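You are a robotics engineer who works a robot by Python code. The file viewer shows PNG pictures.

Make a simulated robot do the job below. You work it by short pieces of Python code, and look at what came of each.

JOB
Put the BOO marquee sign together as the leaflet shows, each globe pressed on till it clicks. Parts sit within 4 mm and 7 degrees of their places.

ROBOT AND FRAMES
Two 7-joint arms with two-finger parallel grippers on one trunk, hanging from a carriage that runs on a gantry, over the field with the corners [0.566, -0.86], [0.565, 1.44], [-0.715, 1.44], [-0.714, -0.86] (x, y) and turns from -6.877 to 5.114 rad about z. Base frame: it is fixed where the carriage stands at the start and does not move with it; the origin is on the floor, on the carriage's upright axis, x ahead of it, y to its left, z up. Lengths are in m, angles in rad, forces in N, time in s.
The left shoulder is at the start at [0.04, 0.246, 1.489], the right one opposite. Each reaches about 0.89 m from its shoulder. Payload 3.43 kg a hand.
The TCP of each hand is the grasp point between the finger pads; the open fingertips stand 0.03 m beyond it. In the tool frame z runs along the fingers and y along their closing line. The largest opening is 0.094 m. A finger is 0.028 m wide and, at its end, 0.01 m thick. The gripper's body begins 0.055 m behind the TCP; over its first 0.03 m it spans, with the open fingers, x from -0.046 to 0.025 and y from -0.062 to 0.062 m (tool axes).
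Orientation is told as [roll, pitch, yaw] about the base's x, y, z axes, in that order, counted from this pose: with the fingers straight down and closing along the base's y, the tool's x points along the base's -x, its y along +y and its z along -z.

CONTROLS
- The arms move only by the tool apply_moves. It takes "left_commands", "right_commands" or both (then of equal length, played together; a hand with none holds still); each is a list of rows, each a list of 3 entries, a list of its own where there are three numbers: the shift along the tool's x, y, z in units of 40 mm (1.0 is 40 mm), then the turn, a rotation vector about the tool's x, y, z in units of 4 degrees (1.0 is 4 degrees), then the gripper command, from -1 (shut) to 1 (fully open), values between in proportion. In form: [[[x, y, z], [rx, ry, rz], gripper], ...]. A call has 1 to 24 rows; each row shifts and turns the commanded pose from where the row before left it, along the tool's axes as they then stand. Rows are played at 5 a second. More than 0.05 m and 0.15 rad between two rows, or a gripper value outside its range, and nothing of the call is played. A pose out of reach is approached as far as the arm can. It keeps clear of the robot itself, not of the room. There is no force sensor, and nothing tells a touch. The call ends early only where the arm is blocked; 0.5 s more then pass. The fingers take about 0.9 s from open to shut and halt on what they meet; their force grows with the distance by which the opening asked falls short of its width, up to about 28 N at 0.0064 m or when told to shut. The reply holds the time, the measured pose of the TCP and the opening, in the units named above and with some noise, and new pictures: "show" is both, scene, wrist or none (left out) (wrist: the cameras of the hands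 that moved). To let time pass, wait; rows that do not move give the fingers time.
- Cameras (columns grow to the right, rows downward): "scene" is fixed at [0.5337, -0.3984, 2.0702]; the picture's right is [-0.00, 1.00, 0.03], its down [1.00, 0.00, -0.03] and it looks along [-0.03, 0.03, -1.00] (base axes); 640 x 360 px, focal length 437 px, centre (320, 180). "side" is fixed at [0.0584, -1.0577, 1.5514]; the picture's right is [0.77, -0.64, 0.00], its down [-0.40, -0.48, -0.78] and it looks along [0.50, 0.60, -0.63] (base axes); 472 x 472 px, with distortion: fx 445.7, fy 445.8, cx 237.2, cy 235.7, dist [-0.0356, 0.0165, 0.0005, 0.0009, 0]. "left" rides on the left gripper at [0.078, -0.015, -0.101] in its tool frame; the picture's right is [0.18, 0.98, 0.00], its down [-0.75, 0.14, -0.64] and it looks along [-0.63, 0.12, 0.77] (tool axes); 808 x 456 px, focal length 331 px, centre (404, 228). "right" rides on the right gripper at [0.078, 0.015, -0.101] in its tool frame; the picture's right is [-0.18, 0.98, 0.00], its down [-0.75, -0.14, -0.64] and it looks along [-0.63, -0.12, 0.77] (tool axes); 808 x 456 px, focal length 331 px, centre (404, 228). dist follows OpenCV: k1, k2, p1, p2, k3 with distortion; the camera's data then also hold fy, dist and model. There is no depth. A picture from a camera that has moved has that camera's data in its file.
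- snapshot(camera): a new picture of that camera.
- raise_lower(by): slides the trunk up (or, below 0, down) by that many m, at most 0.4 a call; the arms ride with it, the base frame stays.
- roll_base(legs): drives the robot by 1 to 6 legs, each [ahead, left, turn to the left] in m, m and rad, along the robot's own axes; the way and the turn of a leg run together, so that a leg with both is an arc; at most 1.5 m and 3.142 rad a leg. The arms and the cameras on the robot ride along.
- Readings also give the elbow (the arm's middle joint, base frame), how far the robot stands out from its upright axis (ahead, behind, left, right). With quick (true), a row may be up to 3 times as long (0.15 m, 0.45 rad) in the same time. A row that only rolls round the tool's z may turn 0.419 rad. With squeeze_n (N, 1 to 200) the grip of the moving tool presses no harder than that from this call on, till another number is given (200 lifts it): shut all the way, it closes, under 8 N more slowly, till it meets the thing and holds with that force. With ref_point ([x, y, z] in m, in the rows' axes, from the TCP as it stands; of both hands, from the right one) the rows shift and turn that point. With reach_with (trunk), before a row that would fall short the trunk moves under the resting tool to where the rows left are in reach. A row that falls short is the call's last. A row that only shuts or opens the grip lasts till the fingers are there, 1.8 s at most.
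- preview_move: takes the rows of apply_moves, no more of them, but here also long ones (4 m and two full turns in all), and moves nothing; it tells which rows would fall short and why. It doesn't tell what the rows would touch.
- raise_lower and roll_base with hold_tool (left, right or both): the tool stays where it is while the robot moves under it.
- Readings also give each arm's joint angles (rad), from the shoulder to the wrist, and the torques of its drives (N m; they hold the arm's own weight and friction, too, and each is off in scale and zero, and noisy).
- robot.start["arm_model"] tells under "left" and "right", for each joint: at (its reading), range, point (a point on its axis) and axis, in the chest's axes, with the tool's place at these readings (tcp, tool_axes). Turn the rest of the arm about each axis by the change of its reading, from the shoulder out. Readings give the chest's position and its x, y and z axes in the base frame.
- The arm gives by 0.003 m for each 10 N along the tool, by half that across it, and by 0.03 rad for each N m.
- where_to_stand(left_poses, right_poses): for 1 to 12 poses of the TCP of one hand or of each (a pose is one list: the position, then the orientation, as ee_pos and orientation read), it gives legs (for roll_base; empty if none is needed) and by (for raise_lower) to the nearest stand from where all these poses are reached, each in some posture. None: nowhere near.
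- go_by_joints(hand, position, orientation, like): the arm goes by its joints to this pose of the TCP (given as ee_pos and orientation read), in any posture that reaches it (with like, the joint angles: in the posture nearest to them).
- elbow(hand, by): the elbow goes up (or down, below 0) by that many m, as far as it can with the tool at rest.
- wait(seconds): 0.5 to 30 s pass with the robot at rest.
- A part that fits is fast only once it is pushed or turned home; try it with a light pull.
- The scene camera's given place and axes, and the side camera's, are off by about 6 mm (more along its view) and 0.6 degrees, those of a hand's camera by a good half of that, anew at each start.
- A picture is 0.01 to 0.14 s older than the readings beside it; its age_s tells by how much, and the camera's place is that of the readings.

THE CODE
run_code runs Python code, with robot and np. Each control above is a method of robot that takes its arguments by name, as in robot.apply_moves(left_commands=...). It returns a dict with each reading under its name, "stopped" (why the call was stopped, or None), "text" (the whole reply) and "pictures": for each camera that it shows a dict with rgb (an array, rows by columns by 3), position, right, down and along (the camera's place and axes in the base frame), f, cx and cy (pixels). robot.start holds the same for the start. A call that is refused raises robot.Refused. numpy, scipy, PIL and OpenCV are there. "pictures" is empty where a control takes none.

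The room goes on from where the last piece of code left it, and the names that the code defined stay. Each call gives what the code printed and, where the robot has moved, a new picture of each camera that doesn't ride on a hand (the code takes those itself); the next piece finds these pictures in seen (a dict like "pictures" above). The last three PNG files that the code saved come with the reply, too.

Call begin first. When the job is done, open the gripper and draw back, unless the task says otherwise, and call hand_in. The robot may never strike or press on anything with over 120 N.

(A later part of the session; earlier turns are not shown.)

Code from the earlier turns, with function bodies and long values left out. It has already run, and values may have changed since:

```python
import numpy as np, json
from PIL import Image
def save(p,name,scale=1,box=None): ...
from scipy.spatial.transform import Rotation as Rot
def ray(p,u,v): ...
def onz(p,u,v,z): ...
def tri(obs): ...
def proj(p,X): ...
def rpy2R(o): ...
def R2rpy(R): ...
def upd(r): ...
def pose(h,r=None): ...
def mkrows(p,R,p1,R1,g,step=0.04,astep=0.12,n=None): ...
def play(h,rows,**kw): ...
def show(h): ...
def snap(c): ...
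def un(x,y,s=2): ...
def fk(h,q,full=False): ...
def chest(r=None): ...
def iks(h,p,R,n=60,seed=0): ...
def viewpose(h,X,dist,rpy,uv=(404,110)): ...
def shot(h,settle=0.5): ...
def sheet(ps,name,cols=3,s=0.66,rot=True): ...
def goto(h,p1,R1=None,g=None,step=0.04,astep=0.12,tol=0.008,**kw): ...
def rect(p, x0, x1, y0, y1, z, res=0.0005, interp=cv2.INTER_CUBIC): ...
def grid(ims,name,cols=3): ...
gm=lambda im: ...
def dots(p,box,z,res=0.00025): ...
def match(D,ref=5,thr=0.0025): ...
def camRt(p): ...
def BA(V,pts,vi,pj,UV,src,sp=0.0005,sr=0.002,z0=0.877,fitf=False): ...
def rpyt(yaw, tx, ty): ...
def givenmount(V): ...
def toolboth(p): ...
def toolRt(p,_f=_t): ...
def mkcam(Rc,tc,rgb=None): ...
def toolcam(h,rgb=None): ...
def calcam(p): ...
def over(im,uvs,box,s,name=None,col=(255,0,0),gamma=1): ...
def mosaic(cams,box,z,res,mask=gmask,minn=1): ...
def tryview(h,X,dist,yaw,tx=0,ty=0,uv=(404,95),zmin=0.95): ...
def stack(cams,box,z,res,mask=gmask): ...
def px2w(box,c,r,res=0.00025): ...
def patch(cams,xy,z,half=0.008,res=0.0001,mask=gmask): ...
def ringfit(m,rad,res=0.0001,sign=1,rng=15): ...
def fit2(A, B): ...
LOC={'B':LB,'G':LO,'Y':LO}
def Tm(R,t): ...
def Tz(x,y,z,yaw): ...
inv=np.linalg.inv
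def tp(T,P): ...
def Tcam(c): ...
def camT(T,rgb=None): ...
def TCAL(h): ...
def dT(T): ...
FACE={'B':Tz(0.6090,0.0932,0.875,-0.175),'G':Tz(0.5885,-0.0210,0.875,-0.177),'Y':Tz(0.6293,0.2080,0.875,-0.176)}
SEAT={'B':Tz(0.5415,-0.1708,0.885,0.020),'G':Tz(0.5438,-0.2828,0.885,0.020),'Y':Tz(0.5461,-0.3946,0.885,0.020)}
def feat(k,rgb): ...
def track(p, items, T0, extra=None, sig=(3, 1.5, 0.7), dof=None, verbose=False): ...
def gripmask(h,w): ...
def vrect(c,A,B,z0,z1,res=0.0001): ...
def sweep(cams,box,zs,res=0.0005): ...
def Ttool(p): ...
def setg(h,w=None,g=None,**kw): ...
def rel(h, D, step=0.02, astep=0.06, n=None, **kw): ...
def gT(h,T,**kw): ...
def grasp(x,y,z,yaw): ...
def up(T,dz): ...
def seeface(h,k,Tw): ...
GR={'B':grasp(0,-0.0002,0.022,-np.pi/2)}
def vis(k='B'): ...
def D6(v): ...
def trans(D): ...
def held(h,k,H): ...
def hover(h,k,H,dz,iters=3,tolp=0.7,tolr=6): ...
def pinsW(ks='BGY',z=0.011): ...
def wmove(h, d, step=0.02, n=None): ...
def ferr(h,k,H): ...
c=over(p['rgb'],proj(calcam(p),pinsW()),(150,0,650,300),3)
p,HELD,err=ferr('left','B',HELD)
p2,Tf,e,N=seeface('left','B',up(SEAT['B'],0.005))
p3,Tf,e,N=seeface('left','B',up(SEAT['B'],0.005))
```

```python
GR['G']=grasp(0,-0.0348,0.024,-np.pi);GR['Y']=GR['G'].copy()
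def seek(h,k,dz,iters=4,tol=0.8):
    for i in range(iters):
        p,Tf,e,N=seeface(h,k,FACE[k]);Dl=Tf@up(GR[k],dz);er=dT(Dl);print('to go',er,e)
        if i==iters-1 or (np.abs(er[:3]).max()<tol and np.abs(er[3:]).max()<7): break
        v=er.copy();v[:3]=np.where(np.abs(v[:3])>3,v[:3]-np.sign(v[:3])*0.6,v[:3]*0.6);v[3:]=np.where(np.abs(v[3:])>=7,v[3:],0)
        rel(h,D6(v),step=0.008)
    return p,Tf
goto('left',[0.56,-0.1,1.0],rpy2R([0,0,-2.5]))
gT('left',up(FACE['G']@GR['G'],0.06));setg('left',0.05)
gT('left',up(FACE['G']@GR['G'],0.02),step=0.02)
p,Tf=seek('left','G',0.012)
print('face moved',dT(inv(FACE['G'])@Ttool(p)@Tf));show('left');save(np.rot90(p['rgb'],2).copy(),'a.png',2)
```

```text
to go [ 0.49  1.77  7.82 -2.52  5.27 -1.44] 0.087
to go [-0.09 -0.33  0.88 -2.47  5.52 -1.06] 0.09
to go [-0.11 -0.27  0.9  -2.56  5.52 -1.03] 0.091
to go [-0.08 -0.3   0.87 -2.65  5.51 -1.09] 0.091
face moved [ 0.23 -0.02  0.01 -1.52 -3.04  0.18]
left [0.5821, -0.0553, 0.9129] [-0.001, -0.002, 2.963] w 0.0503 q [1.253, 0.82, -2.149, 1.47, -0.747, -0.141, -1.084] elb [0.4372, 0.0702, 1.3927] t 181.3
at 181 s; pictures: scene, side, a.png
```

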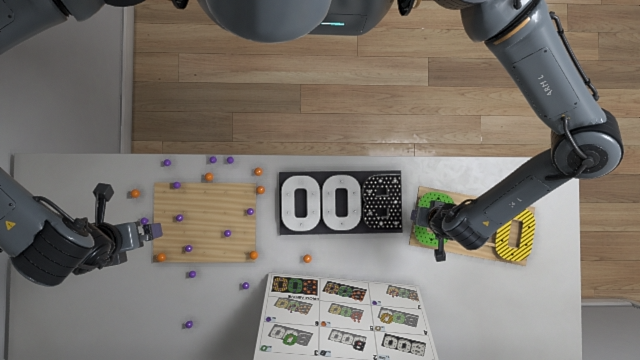

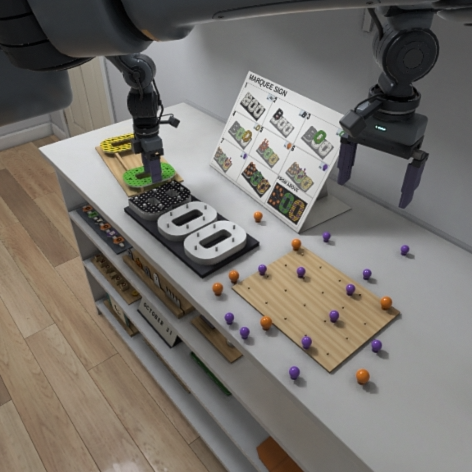

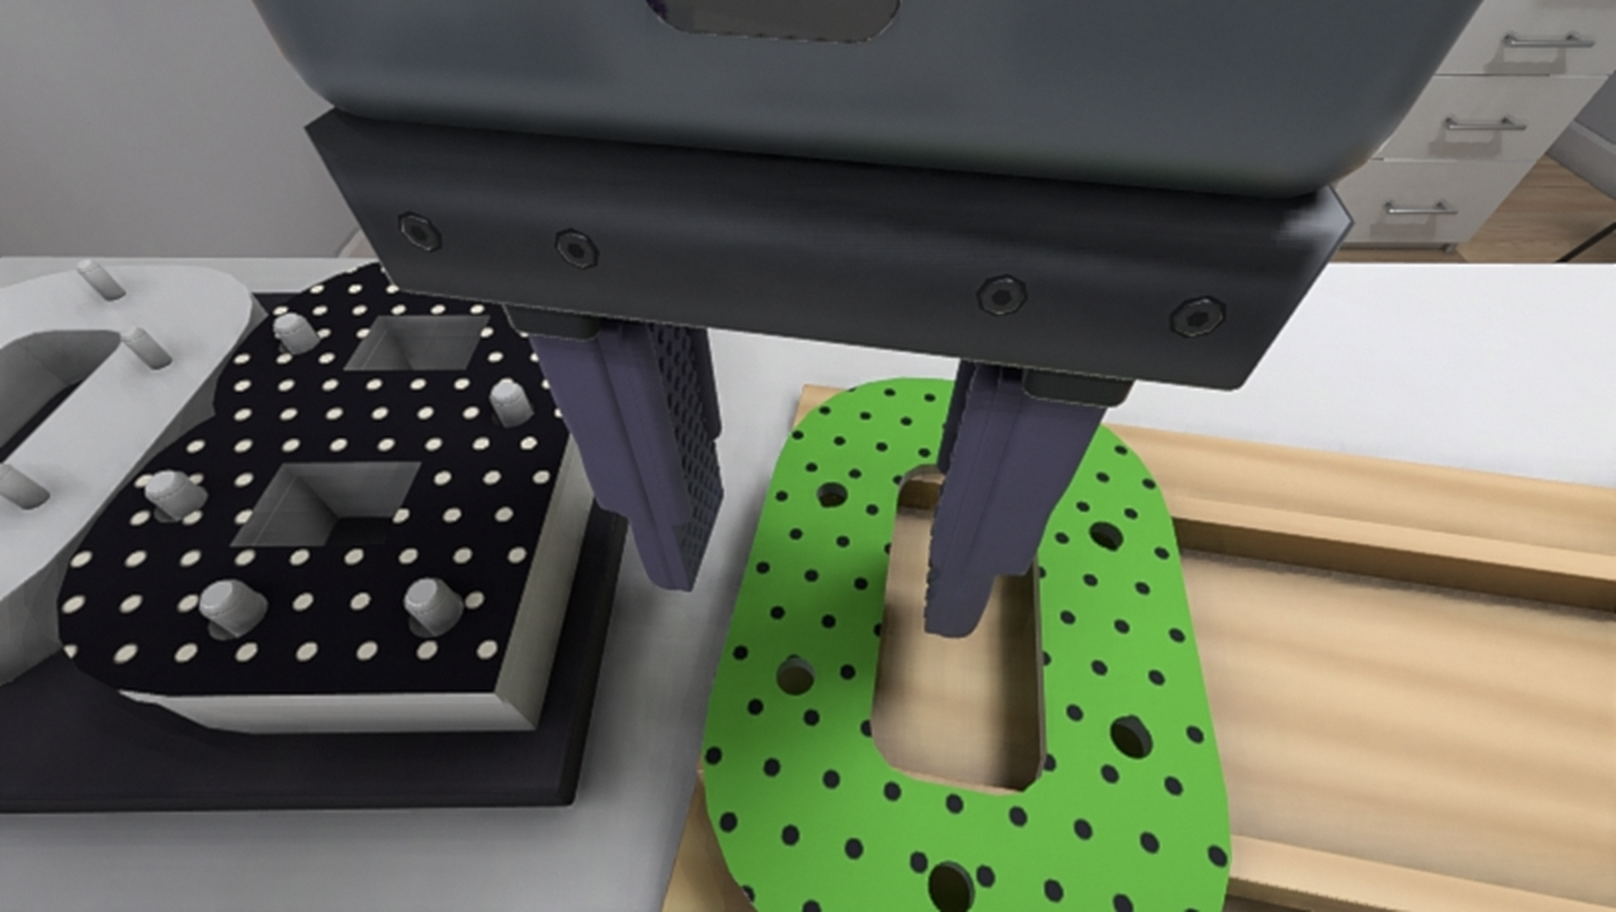

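```python
def pickface(h,k,Tf,sq=25):
    rel(h,trans(Tf@GR[k]),step=0.004)
    p,Tf,e,N=seeface(h,k,FACE[k]);er=dT(Tf@GR[k]);print('at grasp',er,e)
    if er[2]>0.7:
        rel(h,D6([0,0,er[2],0,0,0]));p,Tf,e,N=seeface(h,k,FACE[k]);print('at grasp',dT(Tf@GR[k]),e)
    setg(h,g=-1,squeeze_n=sq)
    p1,H,e=held(h,k,Tf);print('gripped',dT(H@GR[k]),e,p1['r'][h+'_gripper_width'])
    rel(h,D6([0,0,-4,0,0,0]),step=0.002)
    p2,H,e=held(h,k,H);print('lifted4',dT(H@GR[k]),e,p2['r'][h+'_gripper_width'])
    return p2,H
p2,HELD=pickface('left','G',Tf)
save(np.rot90(p2['rgb'],2).copy(),'a.png',2)
```

```text
at grasp [-1.26 -1.12 -0.33 -1.69  6.49 -0.92] 0.094
gripped [-1.34 -0.34 -0.43 -2.63  8.49  1.82] 0.108 0.0328
lifted4 [-1.36 -0.34 -0.45 -2.8   8.78  1.91] 0.108 0.0328
at 186 s; pictures: scene, side, a.png
```

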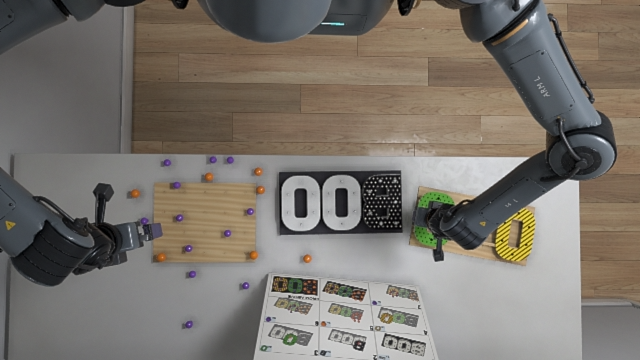

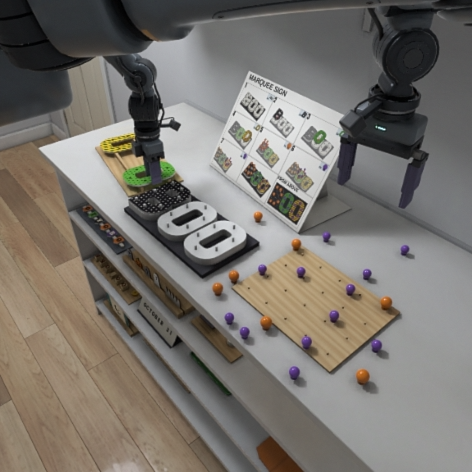

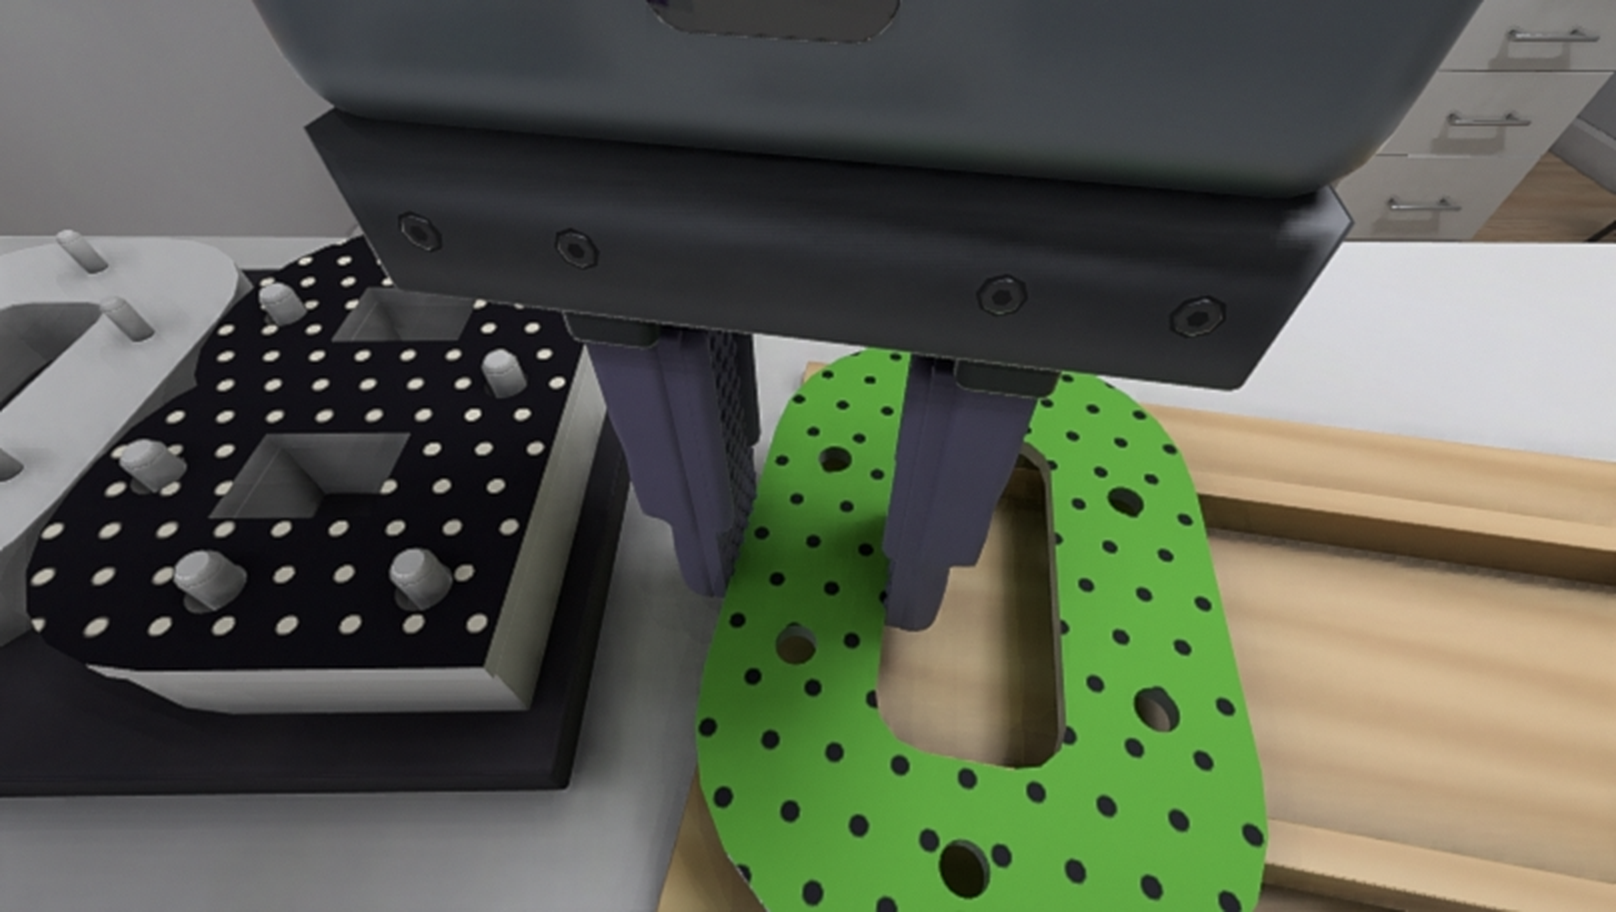

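```python
ONS={'B':SEAT['B']@Tz(0.0011,0.0002,0.0039,-0.0008)};OBSF={'B':[],'G':[],'Y':[]}
def refloc(p,ks):
    # tool pose from seated faces; also logs where the readings put them
    h=p['h'];Tt=Ttool(p);k0=ks[0];items=[(k,inv(ONS[k0])@ONS[k]) for k in ks]
    T,e,N=track(p,items,inv(Tt@TCAL(h))@ONS[k0],extra=p.get('extra'))
    if N<1500 or e>0.25: print('refloc poor',e,N);return Tt
    return ONS[k0]@inv(TCAL(h)@T)
def ferr(h,k,H,ref=None):
    p,H,e=held(h,k,H);Tt=Ttool(p);S=up(SEAT[k],0.004)
    F=Tt@H;err=np.r_[(F[:3,3]-S[:3,3])*1000,dT(inv(S)@F)[3:]];s='read '+str(err.round(2))
    if ref:
        F=refloc(p,ref)@H;e2=np.r_[(F[:3,3]-S[:3,3])*1000,dT(inv(S)@F)[3:]];s+=' vis '+str(e2.round(2));err=(err+e2)/2
    print(s,'in hand',dT(H@GR[k]),e);return p,H,err
wmove('left',[0,0,0.065],step=0.012)
gT('left',up(SEAT['G'],0.06)@inv(HELD),step=0.02)
gT('left',up(SEAT['G'],0.028)@inv(HELD),step=0.012)
p,HELD,err=ferr('left','G',HELD,'B')
def alignface(h,k,H,err,ref,zgoal=14.5,n=5):
    for i in range(n):
        if np.abs(err[3:]).max()>6:
            S=up(SEAT[k],0.004);F=Tm(S[:3,:3]@Rot.from_rotvec(err[3:]/1000).as_matrix(),S[:3,3]+err[:3]/1000)
            F2=Tm(S[:3,:3],F[:3,3]-np.r_[err[:2]*0.6,(err[2]-zgoal)*0.8]/1000);rel(h,H@inv(F)@F2@inv(H),step=0.005)
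        elif np.abs(err[:2]).max()>0.7 or abs(err[2]-zgoal)>1.5: wmove(h,-np.r_[err[:2]*0.6,(err[2]-zgoal)*0.8]/1000,step=0.005)
        else: break
        p,H,err=ferr(h,k,H,ref)
    return H,err
HELD,err=alignface('left','G',HELD,err,'B')
p=shot('left');c=over(p['rgb'],proj(calcam(p),pinsW()),(100,0,700,300),2.6);Image.fromarray(np.rot90(c,2).copy()).save('a.png')
```

```text
read [-0.77 -0.68 24.68  0.69 -2.41 -4.4 ] vis [-0.87 -0.72 24.17  2.32 -2.78 -5.71] in hand [-1.35 -0.29 -0.63 -1.3  10.76  2.48] 0.115
read [-0.53  0.31 17.42  1.2  -1.29 -4.11] vis [-1.16  0.59 17.53  2.14 -2.3  -5.32] in hand [-1.35 -0.3  -0.63 -1.43 10.35  2.29] 0.115
read [-1.16 -0.01 15.4   0.91 -2.18 -3.79] vis [-0.51 -0.13 14.41  2.62 -1.67 -5.38] in hand [-1.35 -0.28 -0.61 -1.03 10.02  2.42] 0.116
read [ 0.29  0.08 14.95  1.56 -0.92 -3.73] vis [-0.09  0.39 14.84  2.51 -1.94 -5.4 ] in hand [-1.34 -0.28 -0.63 -1.05 10.21  2.52] 0.116
at 196 s; pictures: scene, side, a.png
```

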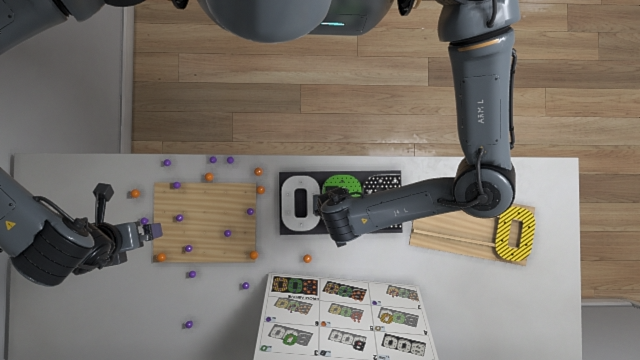

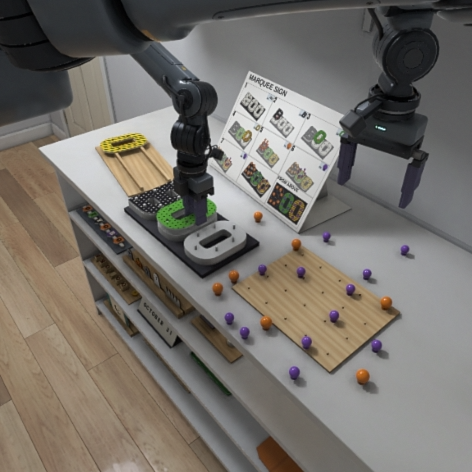

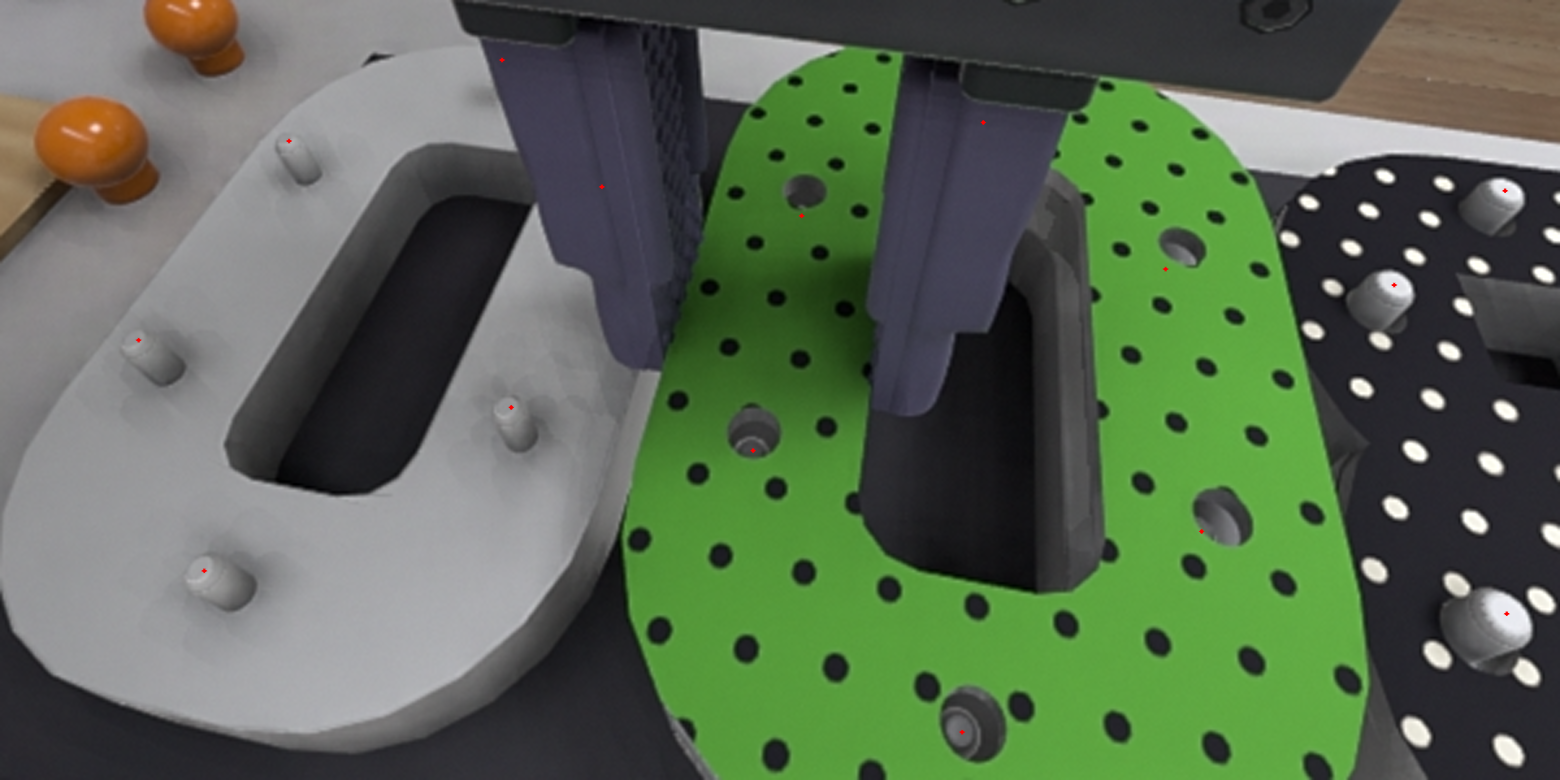

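```python
def lower(h,k,H,err,ref,zs):
    for z in zs:
        wmove(h,-np.r_[err[:2]*0.4,err[2]-z]/1000,step=0.0015);H0=H;p,H,err=ferr(h,k,H,ref)
        if np.abs(dT(inv(H0)@H)[:3]).max()>0.5 or np.abs(dT(inv(H0)@H)[3:]).max()>10: print('shifted in hand');break
    return p,H,err
p,HELD,err=lower('left','G',HELD,err,'B',[11.5,8,4,2,0.5])
c=over(p['rgb'],proj(calcam(p),pinsW()),(100,0,700,300),2.6);Image.fromarray(np.rot90(c,2).copy()).save('a.png')
```

```text
read [-0.06 -0.36 11.6   1.32 -1.06 -3.92] vis [ 0.23 -0.01 11.28  2.57 -1.41 -5.27] in hand [-1.33 -0.26 -0.62 -0.73  9.82  2.37] 0.116
read [ 2.32 -0.22  8.21  1.03 -0.63 -2.62] vis [ 1.15 -0.69  7.65  2.66 -0.86 -4.74] in hand [-1.3  -0.25 -0.63 -0.38  9.32  2.33] 0.118
read [ 1.   -0.81  4.69  1.44 -1.62 -4.37] vis [ 0.06 -0.56  3.35  2.24 -0.73 -4.81] in hand [-1.29 -0.23 -0.78 -0.84  9.6   2.49] 0.124
read [ 0.37 -0.65  1.92  1.34 -0.81 -5.24] vis [-0.81 -0.13  1.74  2.81 -0.75 -4.78] in hand [-1.27 -0.19 -0.78 -0.33  9.76  2.57] 0.129
read [ 0.27 -0.61  1.58  0.95 -1.3  -4.7 ] vis [-0.08 -0.1   1.41  1.67 -0.85 -5.35] in hand [-1.28 -0.18 -0.81 -0.44  9.98  2.58] 0.136
at 202 s; pictures: scene, side, a.png
```

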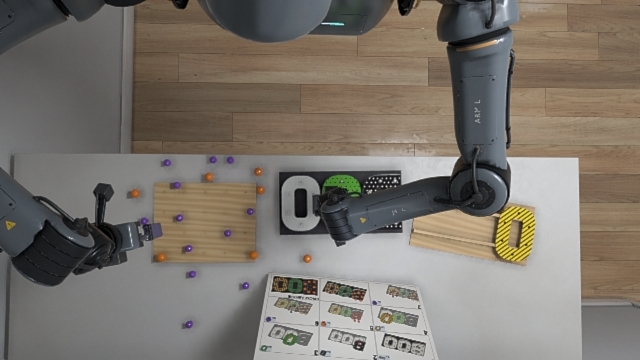

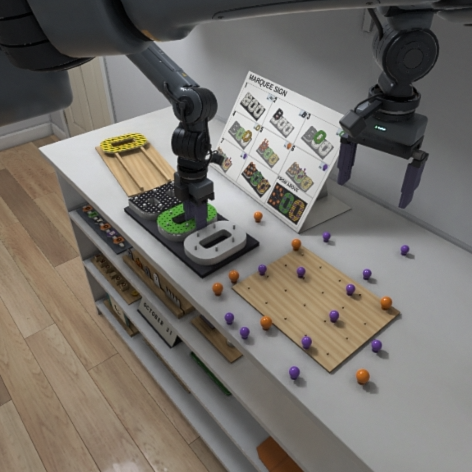

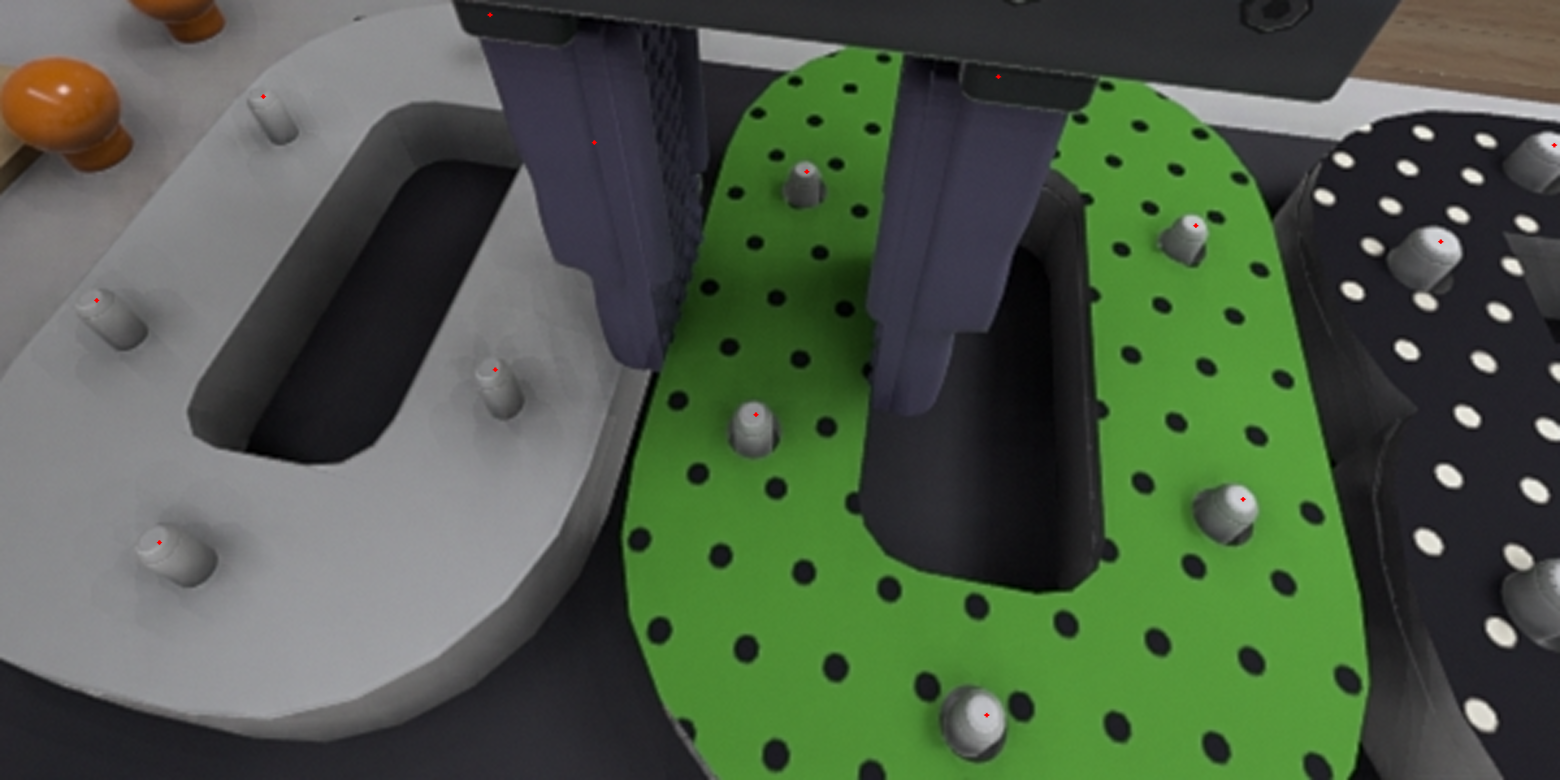

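```python
wmove('left',[0,0,0.0008])
setg('left',0.040);p,HELD,err=ferr('left','G',HELD,'B')
wmove('left',[0,0,0.02],step=0.007)
p2,Tf,e,N=seeface('left','G',up(SEAT['G'],0.004));print(dT(inv(SEAT['G'])@Ttool(p2)@Tf),e)
wmove('left',[0,0,0.05]);setg('left',0.05)
p3,Tf,e,N=seeface('left','G',up(SEAT['G'],0.004));print(dT(inv(SEAT['G'])@Ttool(p3)@Tf),e)
ONS['G']=SEAT['G']@Tz(0,0,0.004,-0.004)
goto('left',[0.58,-0.05,1.0],rpy2R([0,0,-3.25]))
gT('left',up(FACE['Y']@GR['Y'],0.06))
gT('left',up(FACE['Y']@GR['Y'],0.02),step=0.02)
p,Tf=seek('left','Y',0.012)
print('face moved',dT(inv(FACE['Y'])@Ttool(p)@Tf));show('left')
sheet([p3,p],'a.png',2,1.0)
```

```text
read [-0.4   1.22  0.91  1.79 -6.57 -1.2 ] vis [-0.05  0.94  0.63  2.38 -6.77 -2.36] in hand [-1.71  0.45  0.03  0.32 13.52  0.57] 0.131
[-0.41  0.8   4.95  2.18 -6.69 -1.03] 0.116
[-0.02  1.76  5.25  0.17 -4.89 -0.19] 0.073
to go [2.46 2.6  6.63 4.21 1.1  2.14] 0.097
to go [ 1.21  1.59 -0.08  5.47  6.86  2.59] 0.101
to go [ 1.24  1.68 -0.05  5.52  6.68  2.81] 0.1
to go [ 0.41 -0.84 -0.12  5.58  6.4   2.86] 0.101
face moved [-0.55 -0.39  1.26  6.2  -1.7  -1.03]
left [0.6214, 0.1733, 0.9115] [-0.001, -0.005, 2.967] w 0.05 q [1.129, 0.84, -2.119, 0.75, -0.709, 0.354, -1.573] elb [0.4218, 0.0765, 1.3638] t 216.2
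at 216 s; pictures: scene, side, a.png
```

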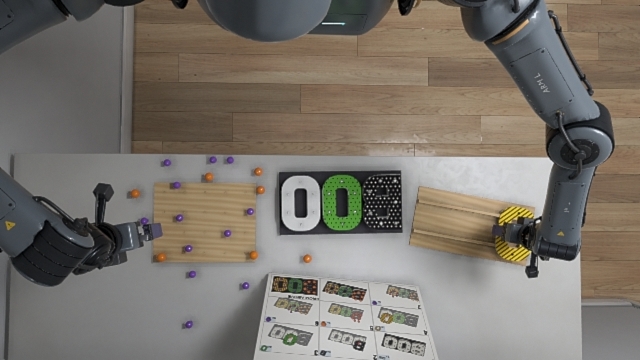

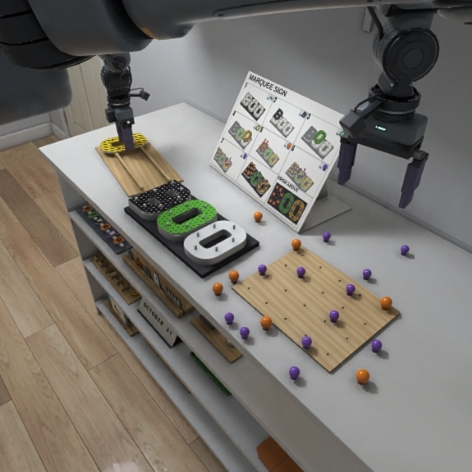

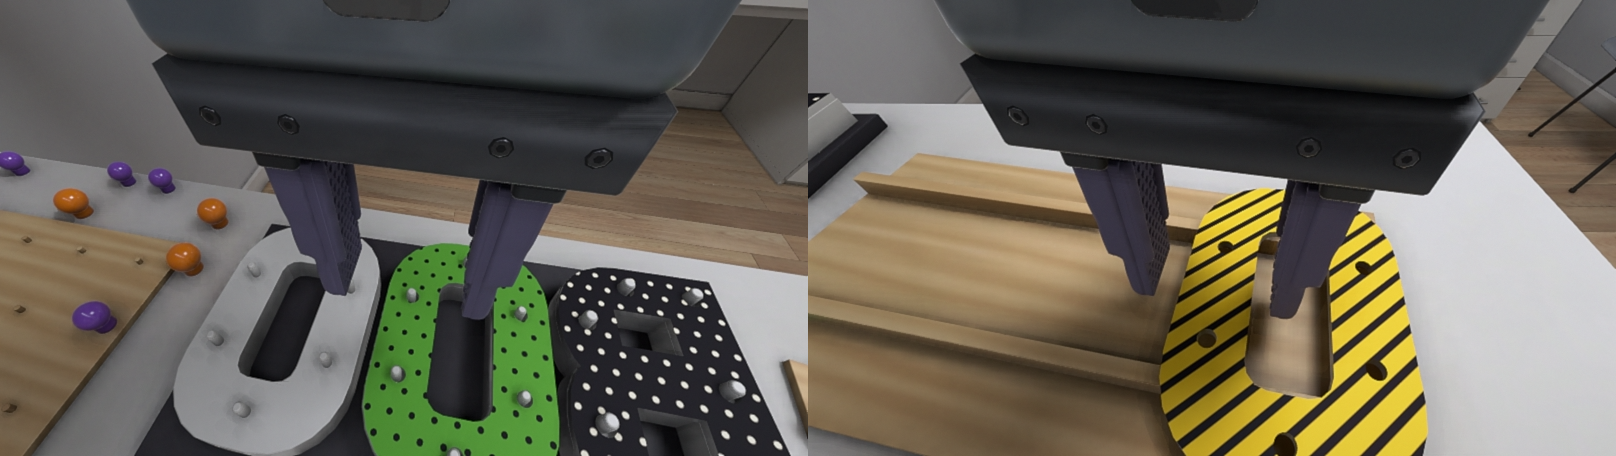

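```python
ONS['G']=SEAT['G']@Tz(-0.0001,0.001,0.0045,-0.001)
GR['Y']=grasp(0,-0.0348,0.022,-np.pi)
p2,HELD=pickface('left','Y',Tf)
if p2['r']['left_gripper_width']>0.03:
    wmove('left',[0,0,0.068],step=0.012)
    Tg=up(SEAT['Y'],0.06)@inv(HELD)
    pv=robot.preview_move(left_commands=mkrows(*pose('left'),Tg[:3,3],Tg[:3,:3],-1,0.05)+mkrows(Tg[:3,3],Tg[:3,:3],Tg[:3,3]-[0,0,0.06],Tg[:3,:3],-1))['text'];print(pv)
    if 'every row' in pv:
        gT('left',Tg,step=0.026)
        gT('left',up(SEAT['Y'],0.028)@inv(HELD),step=0.012,tol=0.01)
        p,HELD,err=ferr('left','Y',HELD,'BG')
        HELD,err=alignface('left','Y',HELD,err,'BG')
p=shot('left');c=over(p['rgb'],proj(calcam(p),pinsW()),(100,0,700,300),2.6);Image.fromarray(np.rot90(c,2).copy()).save('a.png');show('left')
```

```text
at grasp [-0.21 -0.29  0.59  4.72  6.73  2.64] 0.108
gripped [-0.18 -0.35  0.48  3.96  8.56  1.73] 0.123 0.033
lifted4 [-0.19 -0.35  0.48  3.92  8.66  1.71] 0.125 0.033
every row is in reach
read [ 2.36 -2.5  24.26 -2.23 -0.79 -0.98] vis [ 1.93 -3.85 24.06  3.49 -5.19 -3.34] in hand [-0.29 -0.5   0.57  2.55  7.8   1.17] 0.152
read [ 1.87 -0.19 16.17 -1.87 -1.29 -0.47] vis [ 1.4  -0.66 16.31  1.43 -0.79 -0.81] in hand [-0.29 -0.48  0.59  3.81  7.06  1.53] 0.14
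read [ 1.11  0.65 16.93 -1.96 -1.    0.73] vis [ 0.3  -0.   16.2   3.57 -3.45 -2.53] in hand [-0.29 -0.49  0.58  3.24  7.22  1.38] 0.15
read [-0.81 -0.25 14.62 -2.03 -1.25  0.96] vis [-0.63  0.54 14.18  2.12 -0.09 -0.5 ] in hand [-0.29 -0.48  0.58  3.67  7.08  1.47] 0.14
read [ 0.36  1.2  14.02 -1.9  -1.24  0.  ] vis [ 0.52  0.48 14.32  1.32 -0.18 -0.38] in hand [-0.29 -0.48  0.58  3.64  7.09  1.45] 0.14
read [ 0.23 -0.14 15.17 -1.28 -0.35 -0.13] vis [-0.7  -0.26 13.91  1.87  1.66  0.25] in hand [-0.3  -0.48  0.59  4.25  7.17  1.54] 0.129
left [0.5481, -0.4293, 0.9265] [0.005, -0.007, -3.12] w 0.033 q [1.091, 0.042, -1.883, 1.257, -1.103, -0.349, -0.333] elb [0.498, -0.1774, 1.3189] t 235.2
at 235 s; pictures: scene, side, a.png
```

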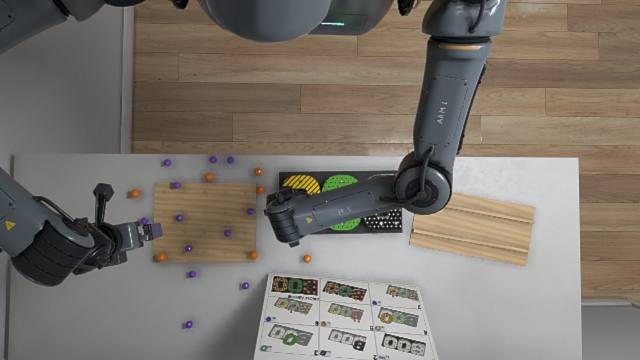

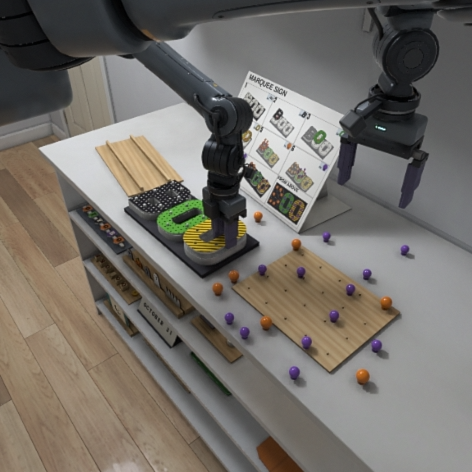

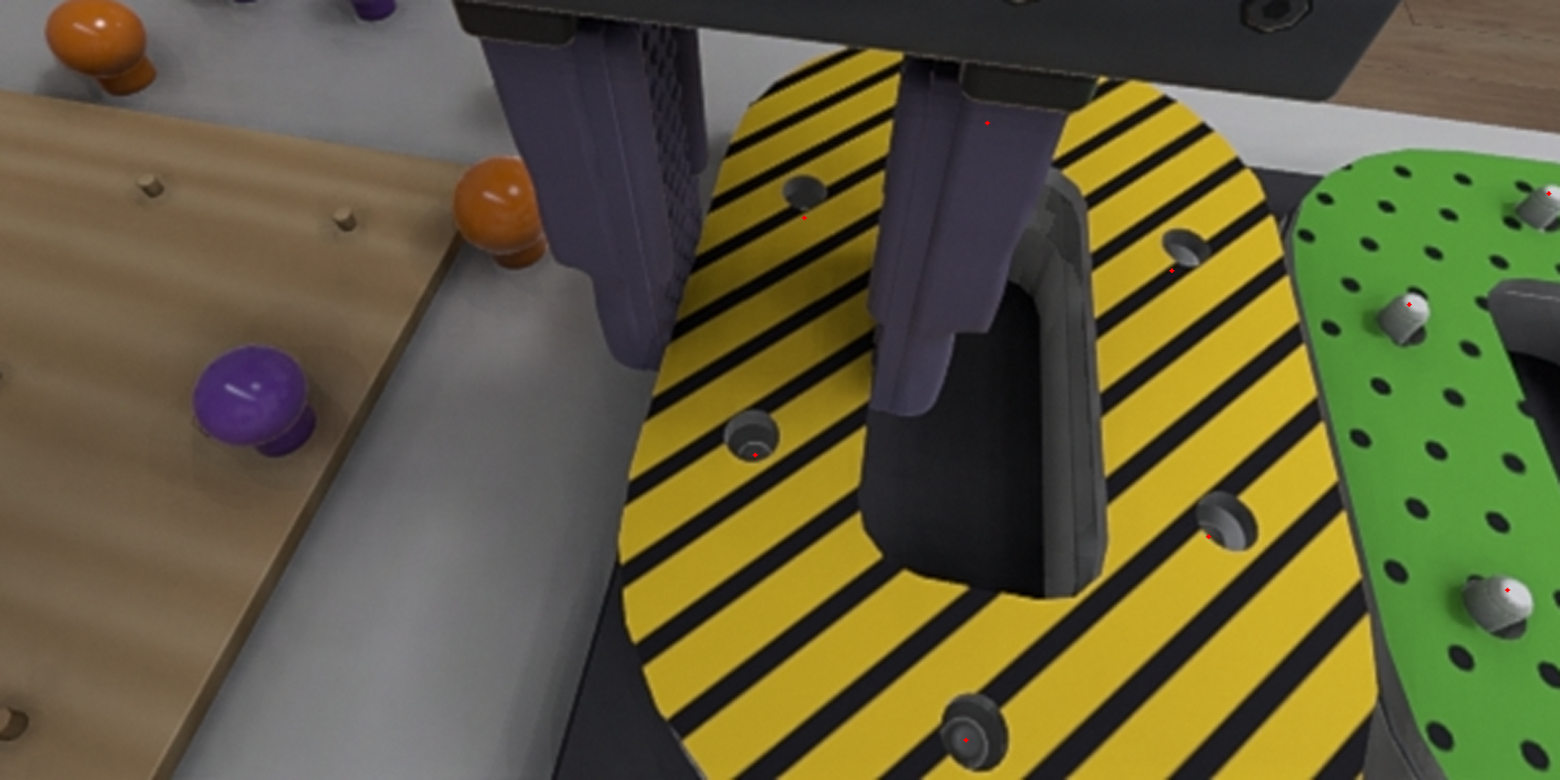

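```python
p,HELD,err=lower('left','Y',HELD,err,'BG',[11.5,8,4,1.5,0])
if err[2]<2.0:
    setg('left',0.042);p,HELD,err=ferr('left','Y',HELD,'BG')
    wmove('left',[0,0,0.02],step=0.007)
    p2,Tf,e,N=seeface('left','Y',up(SEAT['Y'],0.004));print(dT(inv(SEAT['Y'])@Ttool(p2)@Tf),e)
    wmove('left',[0,0,0.06]);setg('left',g=1)
    p3,Tf,e,N=seeface('left','Y',up(SEAT['Y'],0.004));print(dT(inv(SEAT['Y'])@Ttool(p3)@Tf),e)
    sheet([p,p3],'a.png',2,1.0)
```

```text
read [-0.91  0.62 11.06 -0.3  -0.27 -0.16] vis [-1.3   0.39 10.3   2.02  3.58  0.9 ] in hand [-0.3  -0.46  0.59  5.03  7.07  1.68] 0.125
read [-0.57  1.4   8.97  0.13 -0.79  0.04] vis [-0.09  1.36  8.32  1.21  3.66  0.65] in hand [-0.28 -0.44  0.58  5.49  7.18  1.74] 0.126
read [-1.1   0.12  4.45  0.55 -0.85  0.27] vis [-0.92  0.5   3.18  2.36  6.2   1.94] in hand [-0.29 -0.43  0.59  6.26  6.64  1.91] 0.127
read [ 0.25 -1.69  2.96  4.09 -0.34 -0.2 ] vis [-0.27 -0.66  1.32  4.56  7.99  3.21] in hand [-0.33 -0.46  0.57  6.51  7.28  1.78] 0.143
read [-0.08 -1.8   2.96  4.62 -3.29 -0.35] vis [-0.27 -0.68  1.3   4.73  5.05  3.06] in hand [-0.33 -0.45  0.57  6.56  7.31  1.79] 0.142
at 241 s; pictures: scene, side
```

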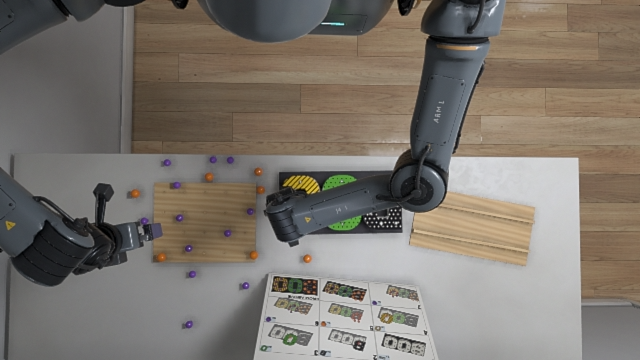

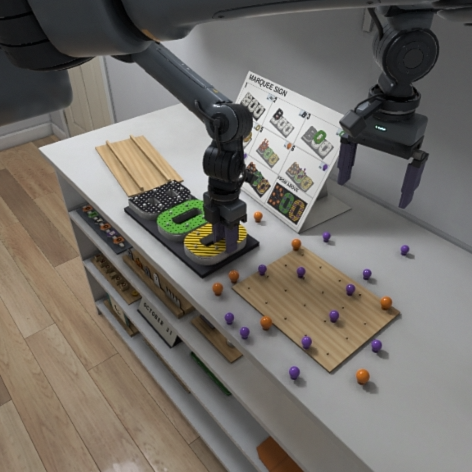

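```python
wmove('left',[0,0,0.001])
setg('left',0.042);p,HELD,err=ferr('left','Y',HELD,'BG')
wmove('left',[0,0,0.02],step=0.007)
p2,Tf,e,N=seeface('left','Y',up(SEAT['Y'],0.004));print(dT(inv(SEAT['Y'])@Ttool(p2)@Tf),e)
wmove('left',[0,0,0.06]);setg('left',g=1)
p3,Tf,e,N=seeface('left','Y',up(SEAT['Y'],0.004));print(dT(inv(SEAT['Y'])@Ttool(p3)@Tf),e)
sheet([p,p3],'a.png',2,1.0)
VS2=[]
for X,dist,yaw,tx,ty in [((0.54,-0.38,0.88),0.24,-3.1,0,0.1),((0.54,-0.22,0.88),0.24,-3.1,0,0.1),((0.55,-0.2,0.88),0.24,-2.4,0,0.1),((0.55,-0.2,0.88),0.24,-1.57,0,0.1),((0.55,-0.3,0.88),0.24,-1.57,0,0.2),((0.54,-0.4,0.88),0.24,-1.57,0,0.1),((0.54,-0.38,0.88),0.22,-2.3,0,0.0),((0.54,-0.3,0.88),0.24,-1.57,0,-0.3),
   ((0.54,-0.3,0.88),0.24,-0.8,0,0.0),((0.53,-0.38,0.88),0.24,-0.3,0,0.1),((0.53,-0.3,0.88),0.22,-0.2,0,0.1),((0.53,-0.2,0.88),0.24,-0.2,0,0.2),((0.54,-0.3,0.88),0.3,-0.2,0,0.2),((0.54,-0.3,0.88),0.24,-0.2,0,-0.4)]:
    v=tryview('left',X,dist,yaw,tx,ty)
    if v: VS2.append(v)
print(len(VS2));sheet(VS2,'b.png',4,0.5)
```

```text
read [ 0.41 -1.2   0.23  8.82 -0.14 -1.26] vis [-0.28 -0.56 -0.47  9.4   7.92  1.91] in hand [-0.52  0.67  0.52 12.6  14.14  3.02] 0.145
[-0.6  -1.13  4.85 10.29 -1.9  -1.05] 0.129
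[  0.1   -1.78   5.09   5.6  -10.69   1.5 ] 0.082
14
at 275 s; pictures: scene, side, a.png, b.png
```

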